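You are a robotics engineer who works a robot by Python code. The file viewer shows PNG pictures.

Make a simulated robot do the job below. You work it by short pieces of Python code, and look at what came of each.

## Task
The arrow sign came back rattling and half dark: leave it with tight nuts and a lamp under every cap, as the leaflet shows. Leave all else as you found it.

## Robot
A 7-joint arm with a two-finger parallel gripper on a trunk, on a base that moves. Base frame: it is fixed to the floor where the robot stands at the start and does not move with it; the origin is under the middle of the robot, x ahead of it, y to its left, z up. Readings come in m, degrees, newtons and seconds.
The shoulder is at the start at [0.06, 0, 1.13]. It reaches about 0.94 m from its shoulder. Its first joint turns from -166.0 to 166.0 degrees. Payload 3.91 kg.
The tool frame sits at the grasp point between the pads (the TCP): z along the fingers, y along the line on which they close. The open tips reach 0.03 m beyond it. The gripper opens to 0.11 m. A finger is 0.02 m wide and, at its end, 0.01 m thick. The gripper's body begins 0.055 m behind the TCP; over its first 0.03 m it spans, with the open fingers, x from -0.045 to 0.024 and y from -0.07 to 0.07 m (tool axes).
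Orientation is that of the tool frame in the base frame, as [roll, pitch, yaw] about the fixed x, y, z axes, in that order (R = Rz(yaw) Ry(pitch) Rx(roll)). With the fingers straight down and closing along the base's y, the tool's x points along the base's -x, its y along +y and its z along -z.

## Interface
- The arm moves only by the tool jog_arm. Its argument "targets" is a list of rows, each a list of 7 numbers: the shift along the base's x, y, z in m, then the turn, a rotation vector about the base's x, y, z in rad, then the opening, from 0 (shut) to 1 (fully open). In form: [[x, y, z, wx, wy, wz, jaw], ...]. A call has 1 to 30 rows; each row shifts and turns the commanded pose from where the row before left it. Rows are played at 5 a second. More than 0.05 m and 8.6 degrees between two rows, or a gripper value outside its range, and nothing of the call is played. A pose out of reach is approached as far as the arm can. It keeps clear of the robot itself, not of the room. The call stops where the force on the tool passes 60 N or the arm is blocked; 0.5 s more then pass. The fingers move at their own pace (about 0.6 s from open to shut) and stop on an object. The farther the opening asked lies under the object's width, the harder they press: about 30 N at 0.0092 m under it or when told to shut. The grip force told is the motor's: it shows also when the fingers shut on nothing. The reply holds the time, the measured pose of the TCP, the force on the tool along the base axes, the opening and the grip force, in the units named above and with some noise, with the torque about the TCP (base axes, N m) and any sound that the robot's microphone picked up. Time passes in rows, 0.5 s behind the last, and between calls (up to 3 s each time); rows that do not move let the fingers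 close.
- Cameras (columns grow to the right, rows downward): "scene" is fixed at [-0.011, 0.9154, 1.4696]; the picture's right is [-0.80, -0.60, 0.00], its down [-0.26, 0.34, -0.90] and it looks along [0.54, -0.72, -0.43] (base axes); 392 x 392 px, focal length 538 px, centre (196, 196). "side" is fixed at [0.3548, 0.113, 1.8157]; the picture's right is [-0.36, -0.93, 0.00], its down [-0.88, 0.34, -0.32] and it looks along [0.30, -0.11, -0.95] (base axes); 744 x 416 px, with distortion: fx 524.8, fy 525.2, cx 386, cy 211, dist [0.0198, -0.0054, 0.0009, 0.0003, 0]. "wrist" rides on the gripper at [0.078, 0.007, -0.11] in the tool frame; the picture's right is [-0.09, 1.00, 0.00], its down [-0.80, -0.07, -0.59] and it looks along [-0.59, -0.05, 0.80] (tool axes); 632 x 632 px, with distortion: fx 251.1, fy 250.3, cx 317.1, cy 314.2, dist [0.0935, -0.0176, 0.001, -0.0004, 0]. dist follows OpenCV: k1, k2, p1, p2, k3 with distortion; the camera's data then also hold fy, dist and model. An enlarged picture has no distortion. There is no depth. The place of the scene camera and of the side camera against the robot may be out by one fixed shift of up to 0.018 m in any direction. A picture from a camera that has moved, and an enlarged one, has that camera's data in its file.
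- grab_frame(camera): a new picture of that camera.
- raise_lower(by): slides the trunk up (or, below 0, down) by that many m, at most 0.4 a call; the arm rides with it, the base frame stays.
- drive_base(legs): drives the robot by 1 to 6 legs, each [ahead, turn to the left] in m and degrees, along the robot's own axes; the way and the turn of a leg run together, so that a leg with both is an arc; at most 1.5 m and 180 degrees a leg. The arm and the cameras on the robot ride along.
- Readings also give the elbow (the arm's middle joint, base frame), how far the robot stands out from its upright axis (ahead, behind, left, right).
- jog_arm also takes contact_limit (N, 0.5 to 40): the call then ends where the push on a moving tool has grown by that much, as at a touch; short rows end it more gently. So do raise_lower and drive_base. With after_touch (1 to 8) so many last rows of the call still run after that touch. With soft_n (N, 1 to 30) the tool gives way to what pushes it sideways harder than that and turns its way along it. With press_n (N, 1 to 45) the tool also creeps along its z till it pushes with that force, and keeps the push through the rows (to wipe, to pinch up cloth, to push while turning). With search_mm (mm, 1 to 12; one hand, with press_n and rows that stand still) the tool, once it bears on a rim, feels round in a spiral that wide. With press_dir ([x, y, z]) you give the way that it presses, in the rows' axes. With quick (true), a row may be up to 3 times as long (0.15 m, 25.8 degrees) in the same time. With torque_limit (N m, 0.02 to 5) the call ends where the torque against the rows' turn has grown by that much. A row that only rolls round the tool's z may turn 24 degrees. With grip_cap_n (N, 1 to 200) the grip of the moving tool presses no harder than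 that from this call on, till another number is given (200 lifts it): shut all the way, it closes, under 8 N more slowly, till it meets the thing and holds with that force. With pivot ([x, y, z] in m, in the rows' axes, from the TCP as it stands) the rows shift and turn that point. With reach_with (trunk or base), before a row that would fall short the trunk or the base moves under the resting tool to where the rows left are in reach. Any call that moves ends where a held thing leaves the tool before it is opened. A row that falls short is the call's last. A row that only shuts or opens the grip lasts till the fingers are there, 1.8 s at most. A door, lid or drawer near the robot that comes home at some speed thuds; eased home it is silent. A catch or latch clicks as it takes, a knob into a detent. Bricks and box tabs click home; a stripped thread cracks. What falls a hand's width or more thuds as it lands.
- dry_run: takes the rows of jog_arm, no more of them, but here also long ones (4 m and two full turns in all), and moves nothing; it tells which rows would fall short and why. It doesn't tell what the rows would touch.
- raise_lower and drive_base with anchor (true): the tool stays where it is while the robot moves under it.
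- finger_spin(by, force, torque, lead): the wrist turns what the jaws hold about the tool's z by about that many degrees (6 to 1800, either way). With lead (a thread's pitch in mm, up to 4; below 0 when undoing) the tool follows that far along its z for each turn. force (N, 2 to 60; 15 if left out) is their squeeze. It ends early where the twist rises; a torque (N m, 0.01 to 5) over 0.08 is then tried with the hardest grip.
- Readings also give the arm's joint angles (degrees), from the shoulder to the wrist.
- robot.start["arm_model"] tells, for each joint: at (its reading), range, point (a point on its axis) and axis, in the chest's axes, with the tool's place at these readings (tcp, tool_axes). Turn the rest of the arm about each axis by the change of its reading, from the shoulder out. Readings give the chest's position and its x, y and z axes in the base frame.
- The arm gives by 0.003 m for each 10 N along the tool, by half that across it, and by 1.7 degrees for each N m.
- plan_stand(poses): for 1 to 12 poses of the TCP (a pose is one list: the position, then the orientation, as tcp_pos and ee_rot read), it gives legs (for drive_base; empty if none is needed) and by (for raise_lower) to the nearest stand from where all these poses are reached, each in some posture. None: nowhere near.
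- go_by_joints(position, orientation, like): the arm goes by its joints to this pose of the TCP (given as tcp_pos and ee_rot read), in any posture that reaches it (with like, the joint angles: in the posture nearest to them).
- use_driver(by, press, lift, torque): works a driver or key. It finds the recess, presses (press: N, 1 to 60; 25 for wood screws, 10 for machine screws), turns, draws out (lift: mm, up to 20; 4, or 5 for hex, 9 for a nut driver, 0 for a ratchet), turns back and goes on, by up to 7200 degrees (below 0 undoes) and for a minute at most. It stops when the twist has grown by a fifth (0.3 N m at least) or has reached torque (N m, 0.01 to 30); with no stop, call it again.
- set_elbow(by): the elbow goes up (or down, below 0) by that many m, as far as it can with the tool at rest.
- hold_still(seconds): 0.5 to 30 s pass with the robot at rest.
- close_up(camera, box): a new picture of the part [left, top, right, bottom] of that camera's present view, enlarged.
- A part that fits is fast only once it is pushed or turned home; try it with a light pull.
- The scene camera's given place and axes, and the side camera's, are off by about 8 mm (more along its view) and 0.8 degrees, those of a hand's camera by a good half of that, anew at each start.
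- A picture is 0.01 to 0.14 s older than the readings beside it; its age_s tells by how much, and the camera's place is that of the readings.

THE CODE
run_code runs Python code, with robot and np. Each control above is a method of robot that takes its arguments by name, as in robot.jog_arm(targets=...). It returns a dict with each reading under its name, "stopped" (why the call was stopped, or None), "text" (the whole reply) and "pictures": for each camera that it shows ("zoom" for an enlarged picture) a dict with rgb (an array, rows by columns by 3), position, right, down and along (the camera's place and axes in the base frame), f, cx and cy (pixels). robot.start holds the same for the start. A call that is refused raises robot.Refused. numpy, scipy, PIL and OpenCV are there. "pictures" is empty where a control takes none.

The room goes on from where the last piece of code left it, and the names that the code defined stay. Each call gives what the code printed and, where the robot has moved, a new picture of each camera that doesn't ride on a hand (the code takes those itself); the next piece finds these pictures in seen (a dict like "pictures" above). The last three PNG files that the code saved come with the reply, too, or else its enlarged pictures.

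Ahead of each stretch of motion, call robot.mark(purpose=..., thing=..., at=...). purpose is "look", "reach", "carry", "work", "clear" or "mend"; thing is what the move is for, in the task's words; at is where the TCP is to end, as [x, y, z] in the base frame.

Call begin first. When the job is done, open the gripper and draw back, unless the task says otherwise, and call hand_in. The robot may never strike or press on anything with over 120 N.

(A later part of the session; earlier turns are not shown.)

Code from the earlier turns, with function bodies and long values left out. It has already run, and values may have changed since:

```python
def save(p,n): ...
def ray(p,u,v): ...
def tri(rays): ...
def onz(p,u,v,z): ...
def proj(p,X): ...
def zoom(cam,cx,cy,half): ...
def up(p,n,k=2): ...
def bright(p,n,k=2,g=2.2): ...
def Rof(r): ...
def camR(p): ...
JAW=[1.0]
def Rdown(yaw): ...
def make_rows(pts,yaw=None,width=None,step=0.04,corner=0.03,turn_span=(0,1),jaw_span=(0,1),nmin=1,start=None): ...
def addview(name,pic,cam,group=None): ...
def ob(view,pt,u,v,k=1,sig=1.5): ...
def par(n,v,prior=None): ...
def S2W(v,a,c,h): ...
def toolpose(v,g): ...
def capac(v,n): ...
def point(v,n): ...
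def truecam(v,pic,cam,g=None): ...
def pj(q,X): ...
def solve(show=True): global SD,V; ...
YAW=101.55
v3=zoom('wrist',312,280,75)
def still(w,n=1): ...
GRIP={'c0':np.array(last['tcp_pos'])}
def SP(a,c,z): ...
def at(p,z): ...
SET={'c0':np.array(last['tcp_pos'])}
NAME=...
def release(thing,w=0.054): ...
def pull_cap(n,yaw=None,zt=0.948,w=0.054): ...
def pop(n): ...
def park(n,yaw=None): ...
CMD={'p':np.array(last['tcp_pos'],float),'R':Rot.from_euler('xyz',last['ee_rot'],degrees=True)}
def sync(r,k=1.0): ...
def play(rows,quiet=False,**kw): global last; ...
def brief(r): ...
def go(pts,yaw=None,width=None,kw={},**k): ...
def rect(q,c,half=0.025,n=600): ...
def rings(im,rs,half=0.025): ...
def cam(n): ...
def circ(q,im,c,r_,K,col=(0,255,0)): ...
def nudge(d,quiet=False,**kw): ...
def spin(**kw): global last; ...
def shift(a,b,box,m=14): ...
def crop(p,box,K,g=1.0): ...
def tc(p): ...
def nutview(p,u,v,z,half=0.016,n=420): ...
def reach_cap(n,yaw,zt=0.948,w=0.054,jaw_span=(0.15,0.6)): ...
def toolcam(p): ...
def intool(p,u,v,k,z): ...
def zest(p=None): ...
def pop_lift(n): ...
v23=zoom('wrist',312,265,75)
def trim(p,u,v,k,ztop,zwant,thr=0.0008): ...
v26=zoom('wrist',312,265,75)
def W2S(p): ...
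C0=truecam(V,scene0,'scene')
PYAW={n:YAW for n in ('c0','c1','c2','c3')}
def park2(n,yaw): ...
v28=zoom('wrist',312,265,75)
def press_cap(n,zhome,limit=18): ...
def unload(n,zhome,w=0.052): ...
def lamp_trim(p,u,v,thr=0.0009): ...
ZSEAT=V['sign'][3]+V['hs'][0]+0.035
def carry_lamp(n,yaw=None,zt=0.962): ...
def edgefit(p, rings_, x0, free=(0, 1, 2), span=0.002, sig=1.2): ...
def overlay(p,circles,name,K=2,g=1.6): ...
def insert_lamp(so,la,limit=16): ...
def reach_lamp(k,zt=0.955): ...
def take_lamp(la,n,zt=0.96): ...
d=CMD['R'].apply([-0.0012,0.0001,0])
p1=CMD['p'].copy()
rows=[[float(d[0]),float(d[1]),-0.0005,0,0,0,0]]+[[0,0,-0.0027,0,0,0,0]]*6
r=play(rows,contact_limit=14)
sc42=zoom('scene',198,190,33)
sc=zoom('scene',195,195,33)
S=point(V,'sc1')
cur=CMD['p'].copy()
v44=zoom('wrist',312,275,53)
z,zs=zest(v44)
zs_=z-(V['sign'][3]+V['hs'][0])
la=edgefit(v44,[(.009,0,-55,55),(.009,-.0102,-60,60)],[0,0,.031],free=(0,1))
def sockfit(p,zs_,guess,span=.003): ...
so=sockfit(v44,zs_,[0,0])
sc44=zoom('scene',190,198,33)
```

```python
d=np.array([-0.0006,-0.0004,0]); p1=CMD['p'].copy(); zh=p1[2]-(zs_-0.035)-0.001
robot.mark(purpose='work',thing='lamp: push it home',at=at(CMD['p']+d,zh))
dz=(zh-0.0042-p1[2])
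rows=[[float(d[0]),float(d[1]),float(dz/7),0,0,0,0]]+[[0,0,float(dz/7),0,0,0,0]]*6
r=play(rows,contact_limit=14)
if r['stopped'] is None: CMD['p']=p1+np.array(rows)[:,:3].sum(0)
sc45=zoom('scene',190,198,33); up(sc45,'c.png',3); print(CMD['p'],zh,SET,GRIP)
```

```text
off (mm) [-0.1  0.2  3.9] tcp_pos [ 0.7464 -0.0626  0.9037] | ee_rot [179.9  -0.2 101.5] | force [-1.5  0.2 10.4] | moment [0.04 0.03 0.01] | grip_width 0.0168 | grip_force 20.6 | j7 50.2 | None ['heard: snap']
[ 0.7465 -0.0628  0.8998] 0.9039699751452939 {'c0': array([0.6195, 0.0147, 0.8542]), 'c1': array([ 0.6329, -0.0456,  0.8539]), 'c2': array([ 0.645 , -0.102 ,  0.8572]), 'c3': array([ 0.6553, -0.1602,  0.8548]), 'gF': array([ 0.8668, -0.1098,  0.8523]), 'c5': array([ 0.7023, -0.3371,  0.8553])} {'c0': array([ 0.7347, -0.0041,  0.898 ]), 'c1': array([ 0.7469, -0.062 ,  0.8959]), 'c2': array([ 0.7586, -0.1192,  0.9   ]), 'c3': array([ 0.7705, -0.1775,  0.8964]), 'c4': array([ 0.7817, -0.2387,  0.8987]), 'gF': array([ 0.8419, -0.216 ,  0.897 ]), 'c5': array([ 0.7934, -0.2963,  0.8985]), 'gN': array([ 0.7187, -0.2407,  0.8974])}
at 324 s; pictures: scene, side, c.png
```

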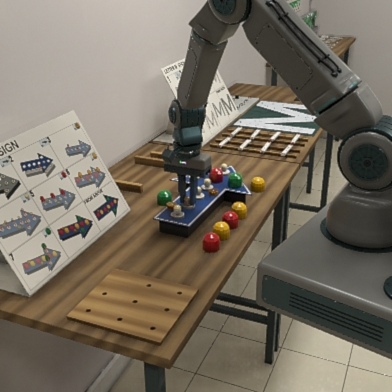

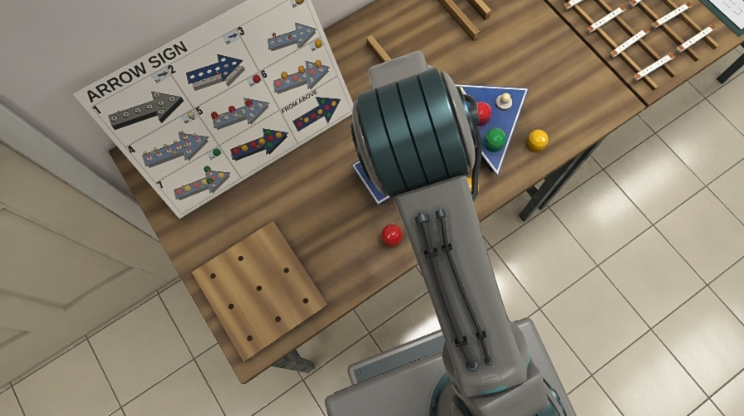

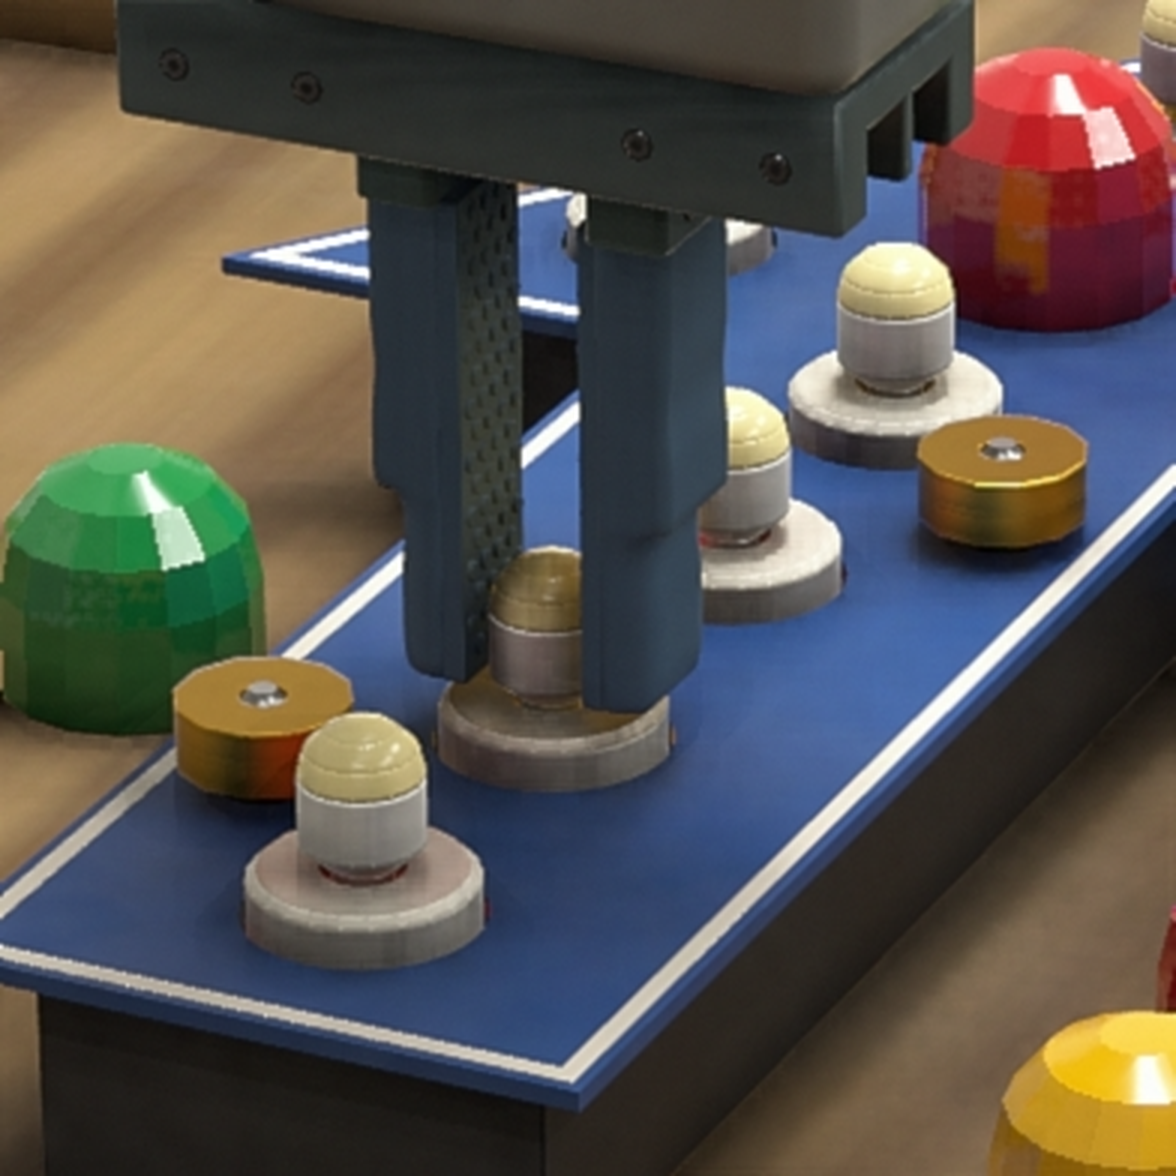

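```python
ZPG=0.8553
def capfit(p,z=0.035,span=.004):
    return edgefit(p,[(.0203,0,-65,65),(.0203,-.0125,-95,-80),(.0203,-.0125,80,95)],[0,0,z],free=(0,1),span=span,sig=1.5)
def reach_parked(n,zt=0.945,jaw_span=(0.15,0.6)):
    pk=SET[n]; cur=CMD['p'].copy()
    robot.mark(purpose='reach',thing=NAME[n],at=at(pk,ZPG))
    go([at(cur,zt),at(pk,zt-0.008),at(pk,ZPG)],PYAW[n],0.054,corner=0.02,step=0.032,turn_span=(0.15,0.8),jaw_span=jaw_span)
    p=zoom('wrist',312,280,75); z,zs=zest(p); ca=capfit(p,z-0.8203); print(zs,'cap',ca*1000)
    overlay(p,[(ca,.0203,(0,255,0)),(ca-[0,0,.0378],.006,(0,255,0))],'a.png',1.5)
    return p,ca
for p in (v3,v23,v26,v28): print(capfit(p)*1000)
unload('lamp',zh,0.03)
v46,ca=reach_parked('c0')
sc=zoom('scene',190,200,33); up(sc,'c.png',3)
```

```text
[-0.3879 -0.6016 35.    ]
[-0.6548 -1.0741 35.    ]
[-0.6316 -0.3741 35.    ]
[-0.5547 -1.0134 35.    ]
  off (mm) [0.6 1.1 0.4] tcp_pos [ 0.7471 -0.0617  0.9044] | ee_rot [180.   -0.2 101.5] | force [-0.3 -0.2  0.4] | moment [ 0.02  0.02 -0.01] | grip_width 0.03 | grip_force 0.1 | j7 50.3 | None []
  off (mm) [ 0.  -0.3  0.1] tcp_pos [0.6195 0.0144 0.8554] | ee_rot [-179.7   -0.2  101.3] | force [ 0.  -0.7  0.1] | moment [ 0.    0.   -0.03] | grip_width 0.0539 | grip_force 0.1 | j7 50.5 | None []
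[0.8553 0.8554 0.8564] cap [-1.7953  1.2719 35.4035]
at 328 s; pictures: scene, side, a.png, c.png
```

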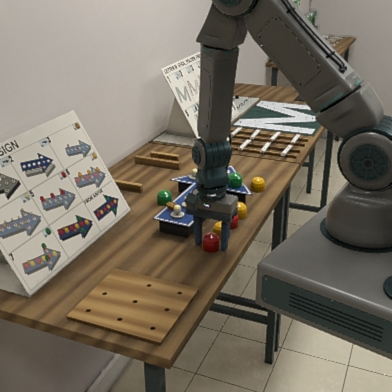

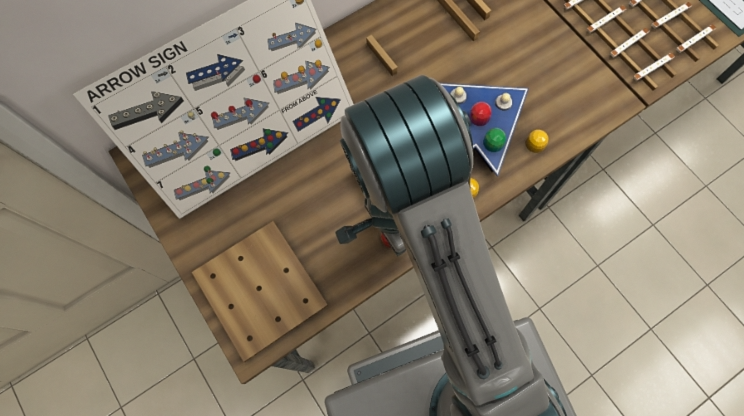

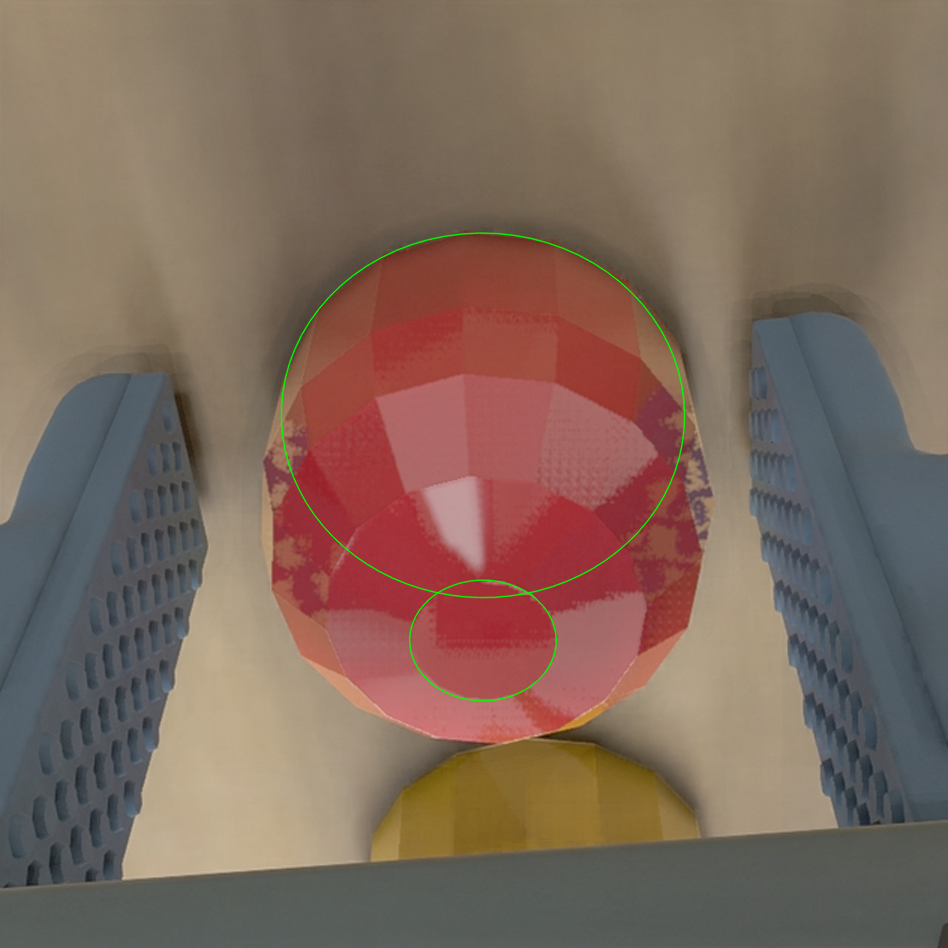

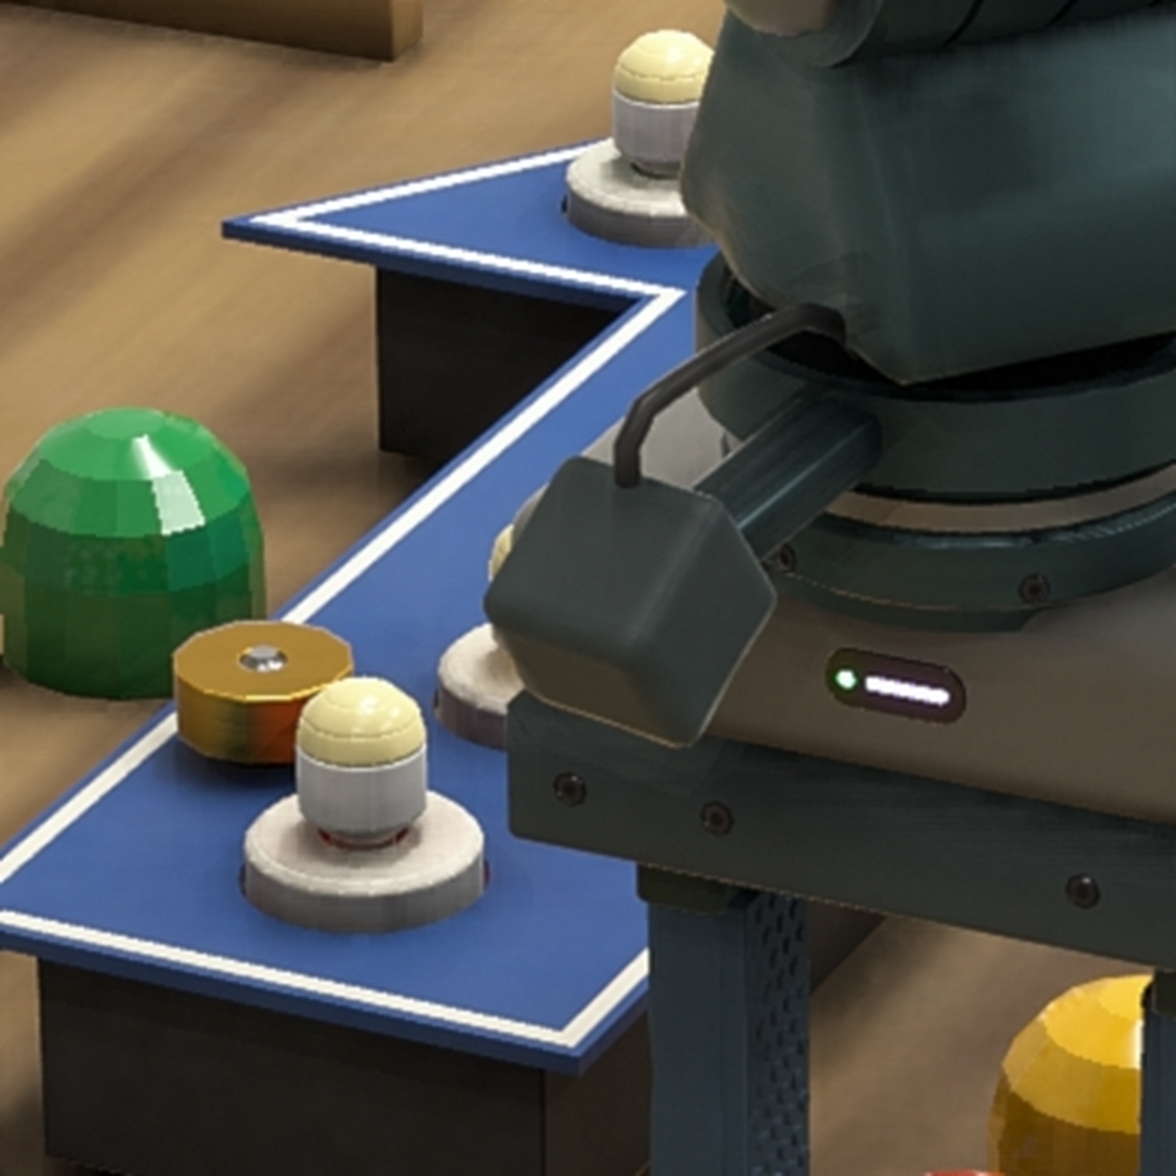

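```python
def capfit(p,z=0.035,span=.004):
    return edgefit(p,[(.0207,0,-65,65),(.0207,-.0125,-95,-80),(.0207,-.0125,80,95)],[0,0,z],free=(0,1),span=span,sig=1.5)
HOV=0.030
def take_cap(n,ca,yaw=None,zt=0.955):
    yaw=PYAW[n] if yaw is None else yaw
    d=CMD['R'].apply([ca[0],ca[1],0]); d[2]=0
    rows=([[*map(float,d),0,0,0,JAW[0]]] if np.abs(ca[:2]).max()>0.0012 else [])+still(0.0,1)
    play(rows,grip_cap_n=30); zc=ca[2]
    S=point(V,'s'+n); cur=CMD['p'].copy(); zhome=V['sign'][3]+zc
    robot.mark(purpose='carry',thing=NAME[n]+' onto its socket',at=at(S,zhome))
    go([at(cur,zt),at(S,zt),at(S,zhome+HOV)],yaw,corner=0.018,step=0.03,turn_span=(0.25,0.8))
    p=zoom('wrist',312,262,75); z,zs=zest(p); zs_=z-(V['sign'][3]+V['hs'][0])
    c=capfit(p,zc,span=.003)
    so=edgefit(p,[(.0173,.0068,-60,60),(.0148,0,-40,40)],[0,0,zs_],free=(0,1),span=.003,sig=1.0)
    print(zs,'cap',c*1000,'socket',so*1000)
    overlay(p,[(c,.0207,(0,255,0)),(c-[0,0,.0378],.006,(0,255,0)),(so,.0148,(255,255,0)),(so+[0,0,.0068],.0173,(255,255,0))],'a.png')
    u,v=proj(C0,S+[0,0,.015])[0]; sc=zoom('scene',u,v,33); up(sc,'c.png',3)
    return p,c,so
v47,c,so=take_cap('c0',ca)
```

```text
off (mm) [-1.   0.2 -0.6] tcp_pos [0.6201 0.0133 0.8547] | ee_rot [-179.8   -0.2  101.4] | force [-0.1 -0.4  0.6] | moment [-0.02 -0.02  0.  ] | grip_width 0.041 | grip_force 30.1 | j7 50.4 | None []
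  off (mm) [ 2.4  0.1 -1.2] tcp_pos [ 0.7377 -0.0036  0.9269] | ee_rot [-179.7   -0.2  101.3] | force [-0.1  0.3 -0.4] | moment [-0.02  0.   -0.03] | grip_width 0.041 | grip_force 30.7 | j7 57.5 | None []
[0.9278 0.9269 0.9266] cap [-2.9277 -1.5808 35.4035] socket [-0.2879 -2.0842 57.6275]
at 331 s; pictures: scene, side, a.png, c.png
```

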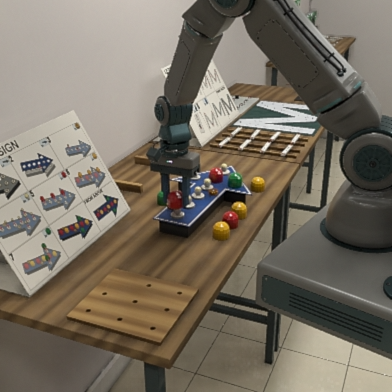

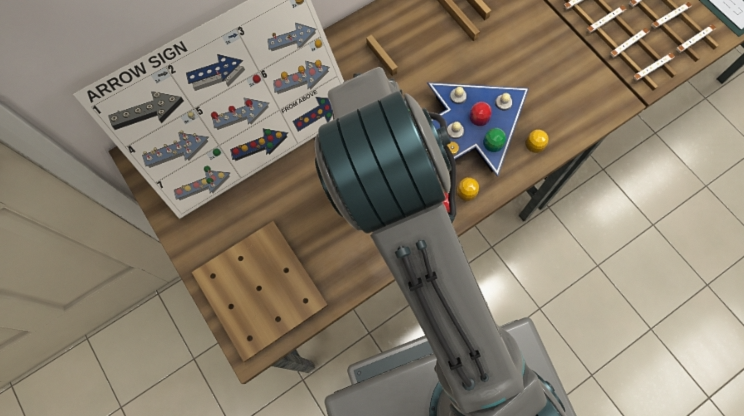

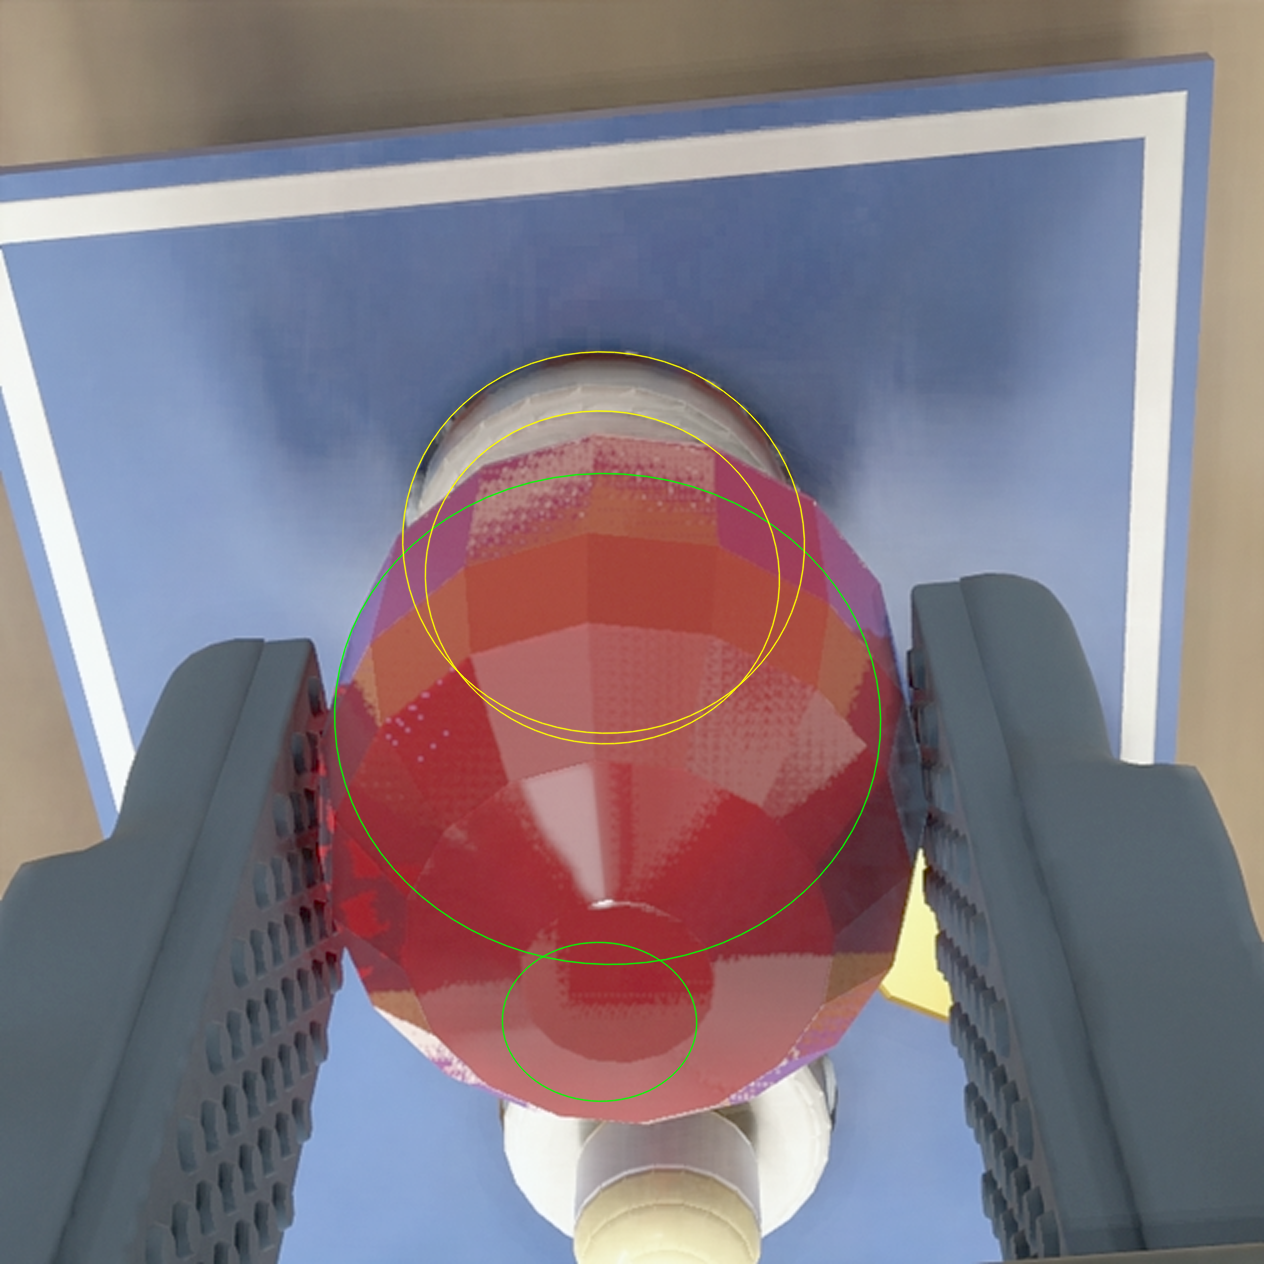

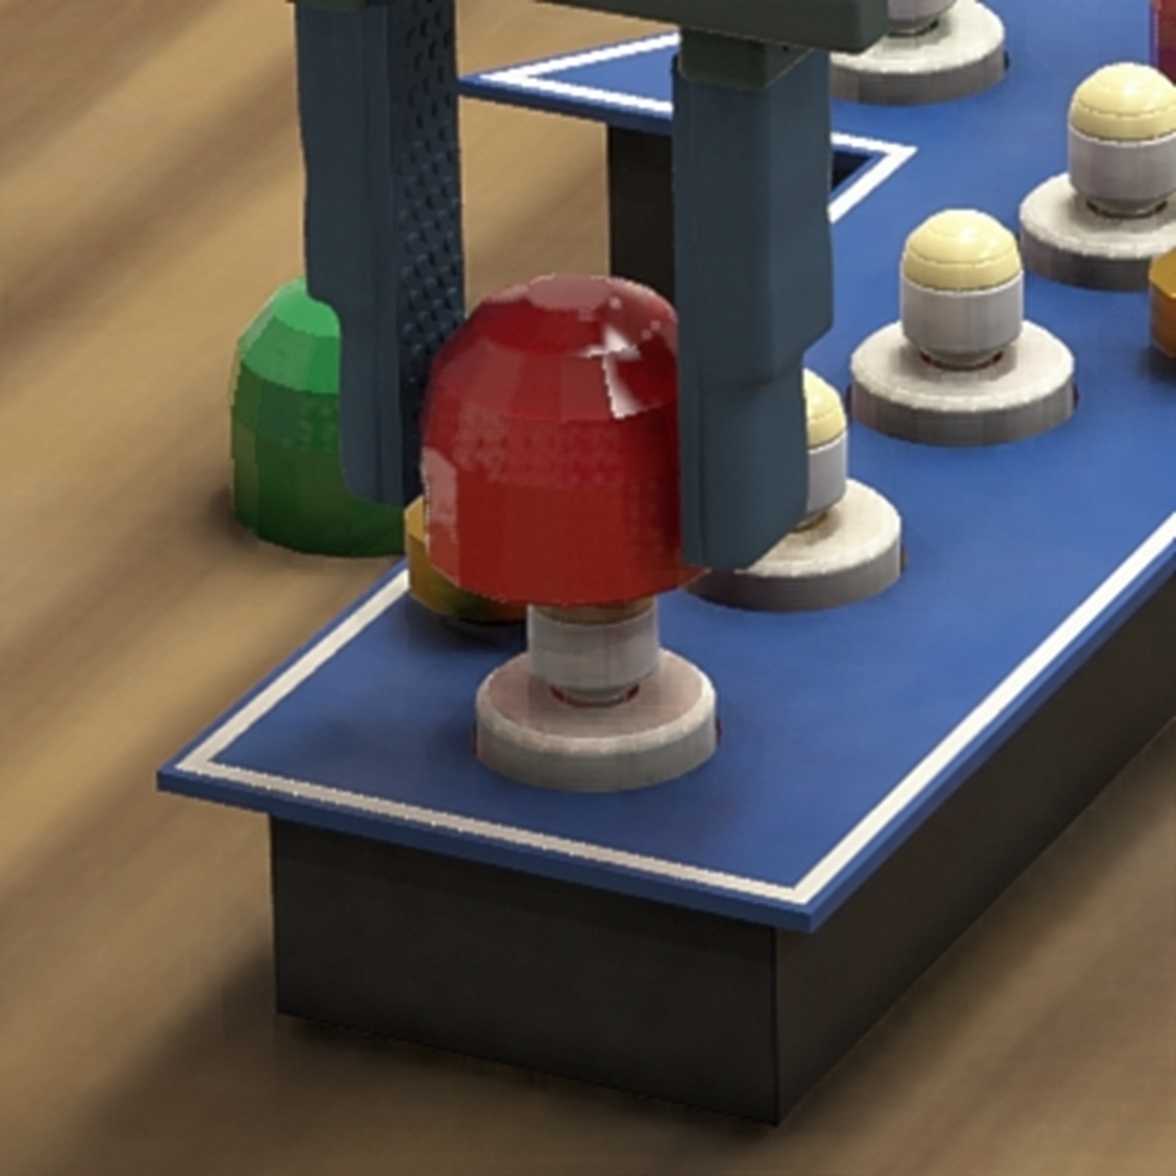

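```python
def put_cap(n,c,so,limit=17):
    Rm=CMD['R'].as_matrix(); d=Rm@(np.array(so)+[0,0,V['hs'][0]]-np.array(c)); d[0]-=0.0003; print('to go',d*1000)
    home=CMD['p']+d
    go([home+[0,0,0.0105]],step=0.014)
    robot.mark(purpose='work',thing=NAME[n]+': press it home',at=list(map(float,home)))
    p1=CMD['p'].copy()
    r=play([[0,0,-0.0033,0,0,0,0]]*5,contact_limit=limit)
    if r['stopped'] is None: CMD['p']=p1+[0,0,-0.0165]
    return r,p1[2]-0.0105
def capc(p,u,v,zc):
    c=intool(p,u,v,2,zc-0.0378); c[2]=zc; print('cap',c*1000); return c
r,zh=put_cap('c0',capc(v47,619,982,0.0354),so)
if 'snap' in r['text']:
    unload(NAME['c0'],zh-0.0005)
    v48,ca=reach_parked('c2')
sc=zoom('scene',190,205,33); up(sc,'c.png',3)
```

```text
cap [ 0.032  -0.0367 35.4   ]
to go [ -2.2764  -0.7078 -29.0284]
  off (mm) [0.9 0.8 1. ] tcp_pos [ 0.7344 -0.0036  0.9103] | ee_rot [-179.7   -0.2  101.4] | force [-0.5  0.1 -0.2] | moment [ 0.03  0.01 -0.03] | grip_width 0.041 | grip_force 30.2 | j7 56.4 | None []
  off (mm) [-0.3  0.4  4.9] tcp_pos [ 0.7334 -0.0038  0.8979] | ee_rot [-179.9   -0.3  101.5] | force [ 2.2  1.6 12.2] | moment [0.04 0.16 0.04] | grip_width 0.041 | grip_force 30.5 | j7 55.5 | None ['heard: snap']
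  off (mm) [-0.2  1.   0.4] tcp_pos [ 0.7335 -0.0032  0.8989] | ee_rot [179.9   0.3 101.4] | force [ 0.6 -0.1 -0.4] | moment [0.02 0.01 0.  ] | grip_width 0.0521 | grip_force 0.1 | j7 55.8 | None []
  off (mm) [-0.8 -1.5 -0.9] tcp_pos [ 0.6442 -0.1035  0.8544] | ee_rot [179.9  -0.3 101.6] | force [ 0.6  0.8 -0.2] | moment [0.02 0.02 0.  ] | grip_width 0.0533 | grip_force 0.1 | j7 34.5 | None []
[0.8551 0.8544 0.8549] cap [-2.874   1.216  34.5202]
at 337 s; pictures: scene, side, a.png, c.png
```

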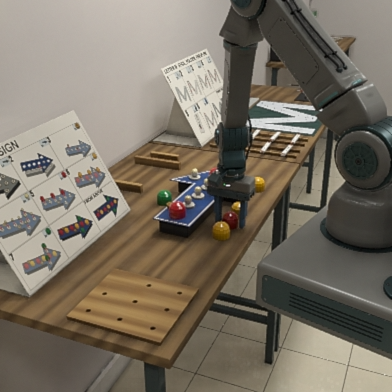

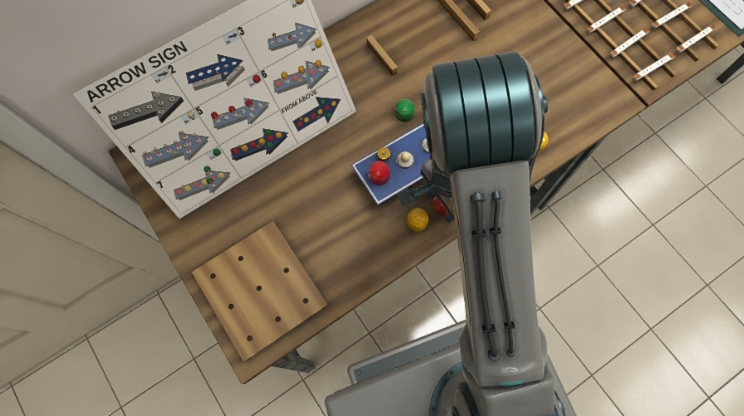

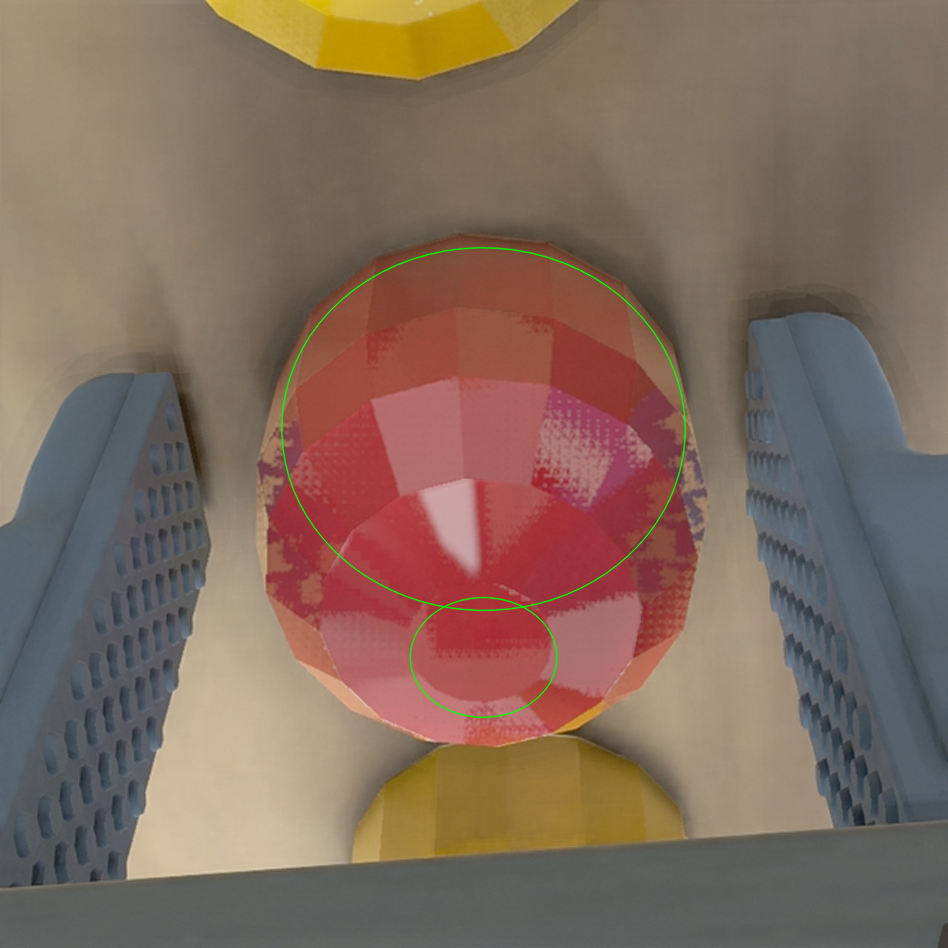

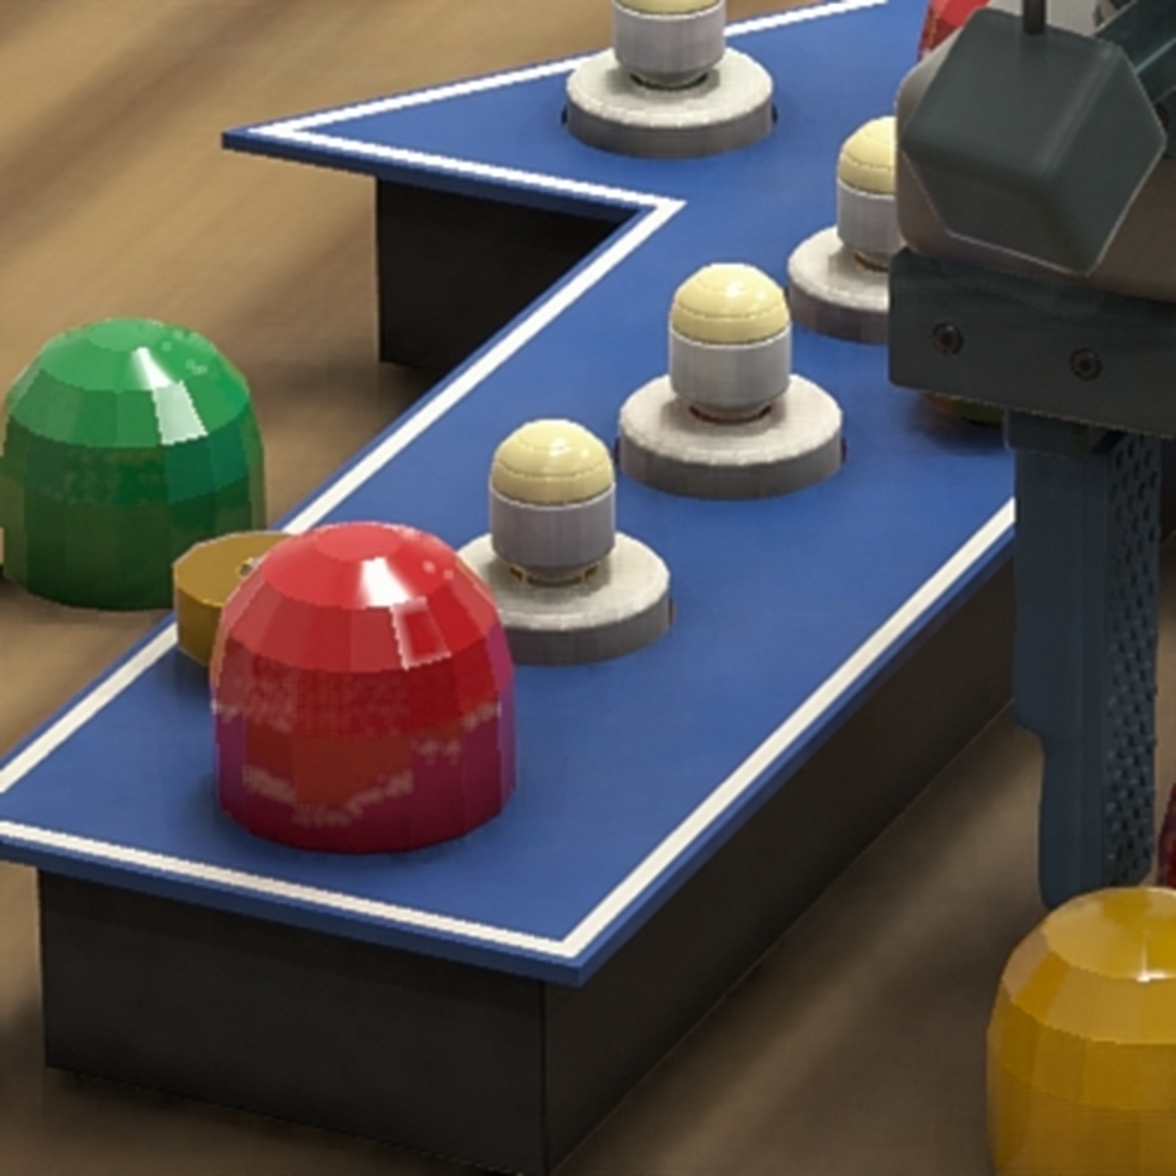

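```python
def capp(p,u,v,zc):
    c=intool(p,u,v,1.5,zc-0.0378); c[2]=zc; print('cap',c*1000); return c
ca=capp(v48,481,643,ca[2]); v49,c,so=take_cap('c2',ca)
```

```text
cap [-1.3131  1.1958 34.5202]
  off (mm) [ 0.  -1.4 -0. ] tcp_pos [ 0.6463 -0.1047  0.8551] | ee_rot [179.9  -0.2 101.5] | force [-0.4 -0.2  0.2] | moment [0.01 0.   0.  ] | grip_width 0.0406 | grip_force 29.7 | j7 34.6 | None []
  off (mm) [-1.4  0.2  0.4] tcp_pos [ 0.7575 -0.1209  0.9276] | ee_rot [-179.9    0.1  101.4] | force [-0.9  0.   0. ] | moment [-0.01 -0.03  0.  ] | grip_width 0.0406 | grip_force 30.4 | j7 45.5 | None []
[0.9273 0.9276 0.9281] cap [-1.4219  0.0833 34.5202] socket [-1.379   0.5086 58.1814]
at 341 s; pictures: scene, side, a.png, c.png
```

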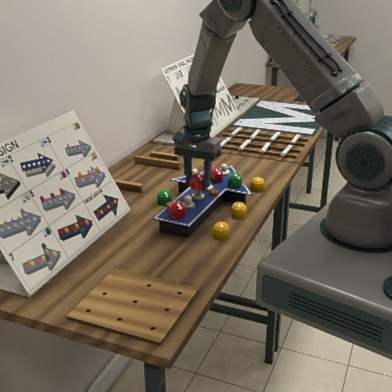

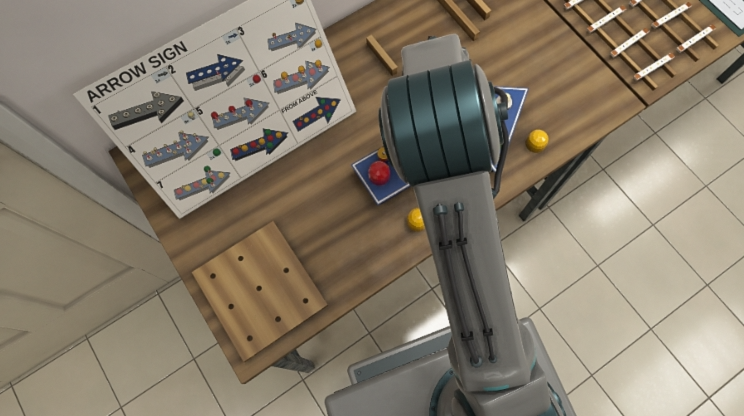

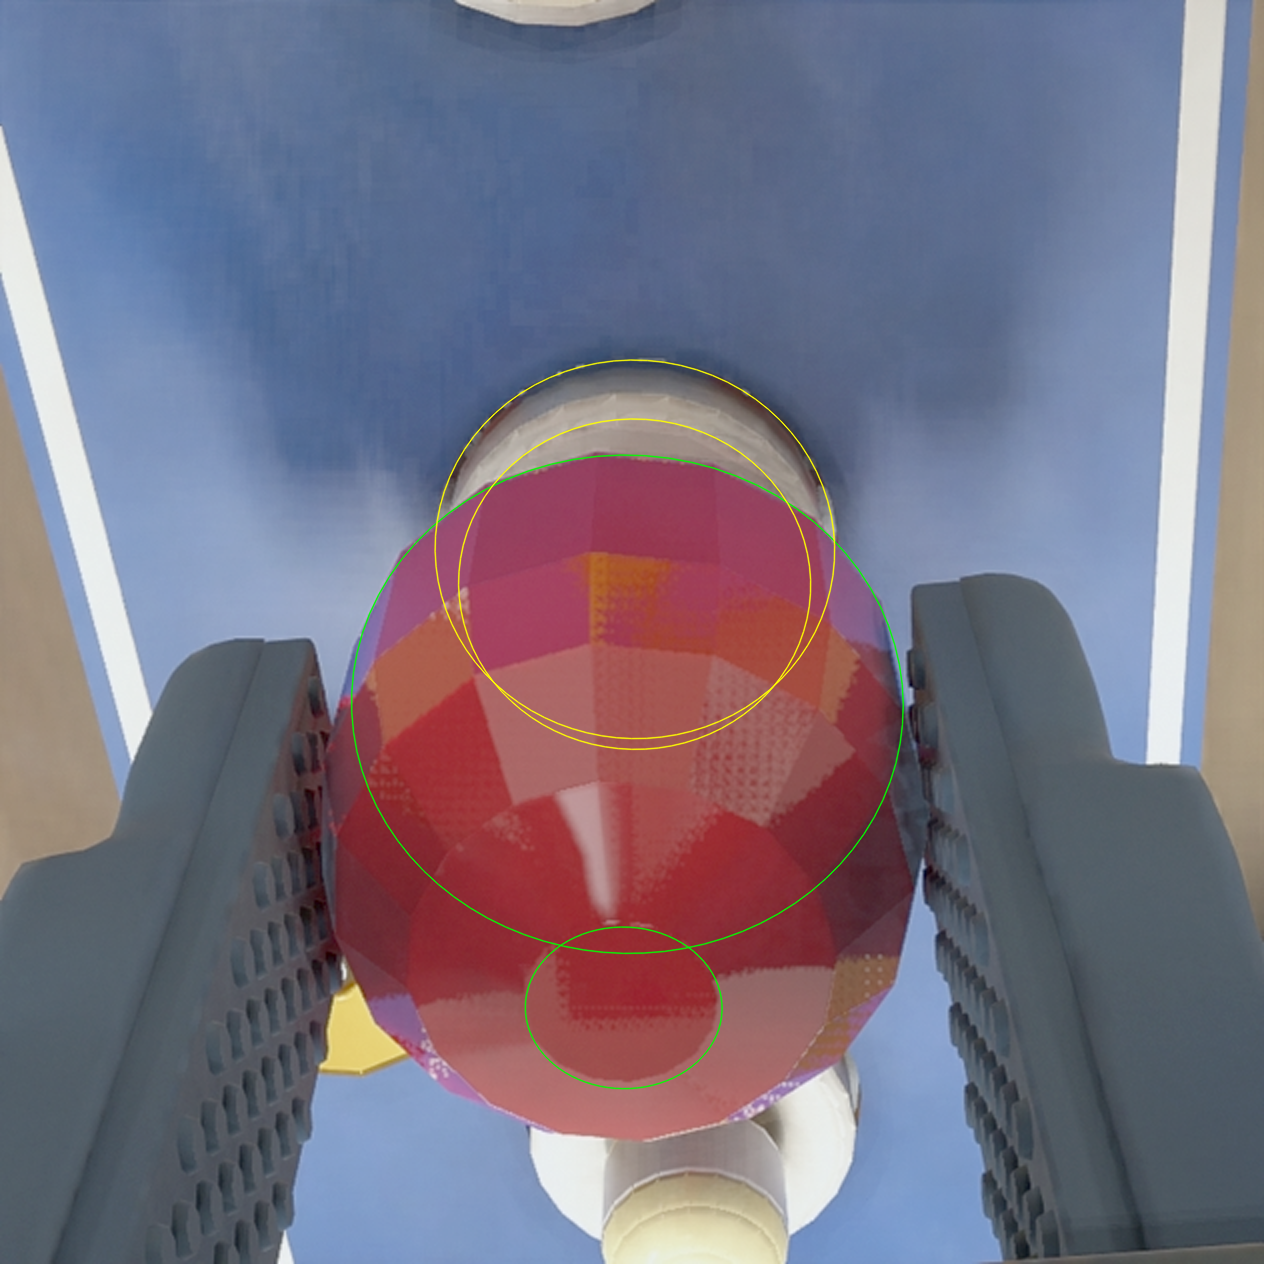

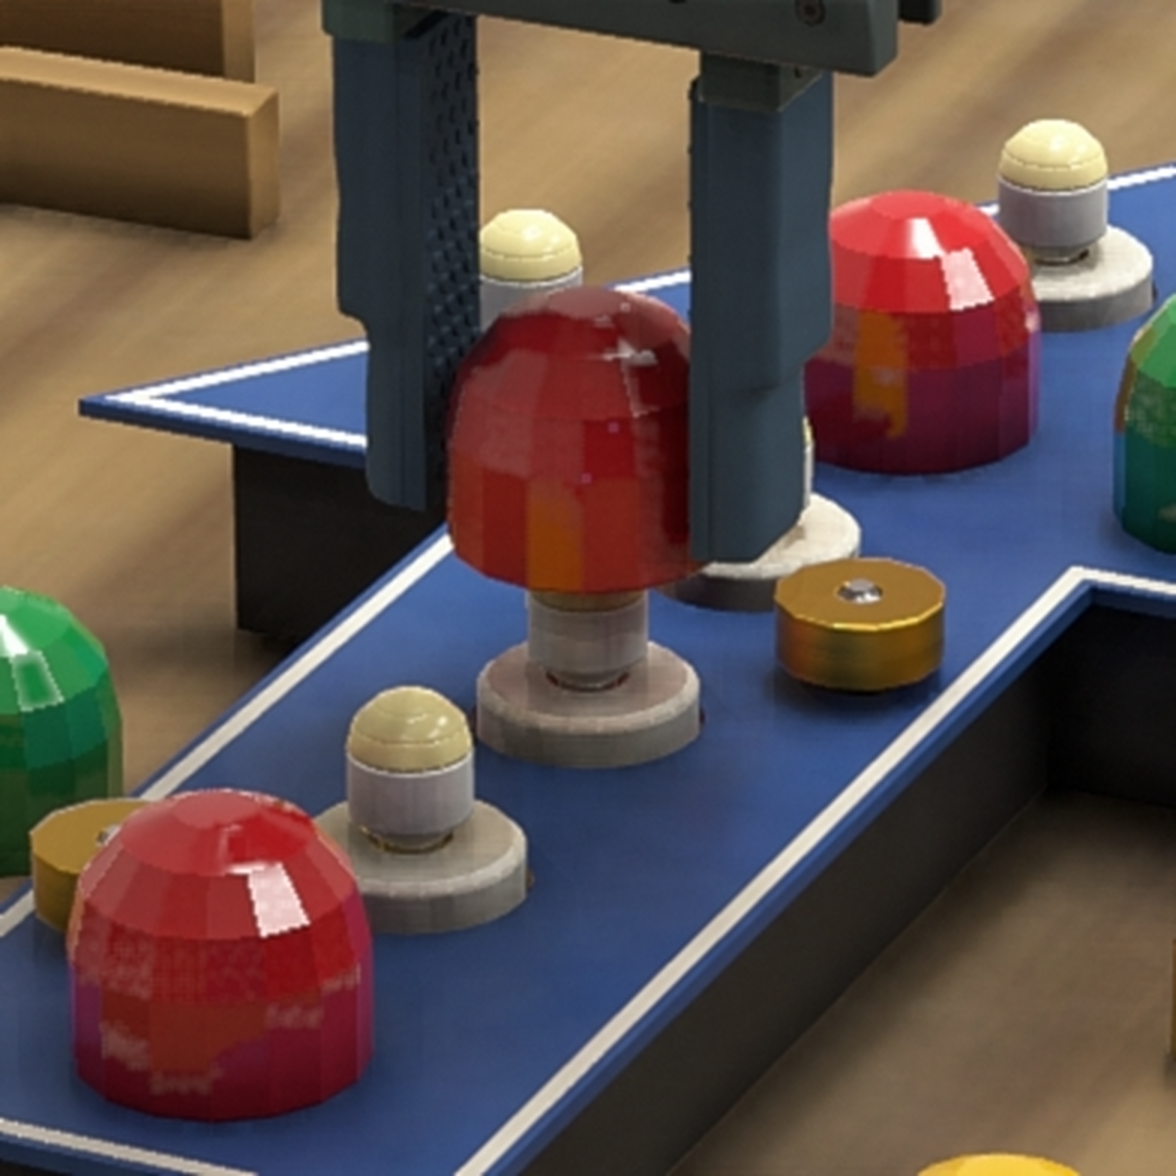

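```python
r,zh=put_cap('c2',capc(v49,622,1002,0.0345),so)
if 'snap' in r['text']:
    unload(NAME['c2'],zh-0.0005)
    v50,ca=reach_parked('c1',zt=0.948)
sc=zoom('scene',195,200,33); up(sc,'c.png',2)
```

```text
cap [-0.8411  0.0637 34.5   ]
to go [  0.2351  -0.4508 -30.4842]
  off (mm) [-0.2  0.2  0.1] tcp_pos [ 0.7587 -0.1213  0.9074] | ee_rot [-179.9    0.1  101.4] | force [ 0.4 -0.2  0. ] | moment [0.01 0.04 0.02] | grip_width 0.0406 | grip_force 29.6 | j7 44.6 | None []
  off (mm) [-0.7  1.7  6.5] tcp_pos [ 0.7581 -0.1198  0.8973] | ee_rot [-179.9    0.   101.5] | force [-2.5  2.  16.2] | moment [ 0.03  0.16 -0.01] | grip_width 0.0406 | grip_force 30.0 | j7 44.2 | None ['heard: snap']
  off (mm) [ 1.3 -0.2 -0.7] tcp_pos [ 0.7601 -0.1217  0.8956] | ee_rot [-179.8    0.   101.5] | force [0.1 0.1 0.5] | moment [-0.01 -0.01 -0.03] | grip_width 0.0516 | grip_force 0.1 | j7 44.2 | None []
  off (mm) [ 1.2 -0.1 -0.1] tcp_pos [ 0.6341 -0.0457  0.8552] | ee_rot [179.7   0.2 101.5] | force [ 0.5 -1.1 -0.2] | moment [-0.03  0.02 -0.05] | grip_width 0.0543 | grip_force 0.0 | j7 41.4 | None []
[0.8553 0.8552 0.8547] cap [ 0.8159 -0.8454 34.7628]
at 347 s; pictures: scene, side, a.png, c.png
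```

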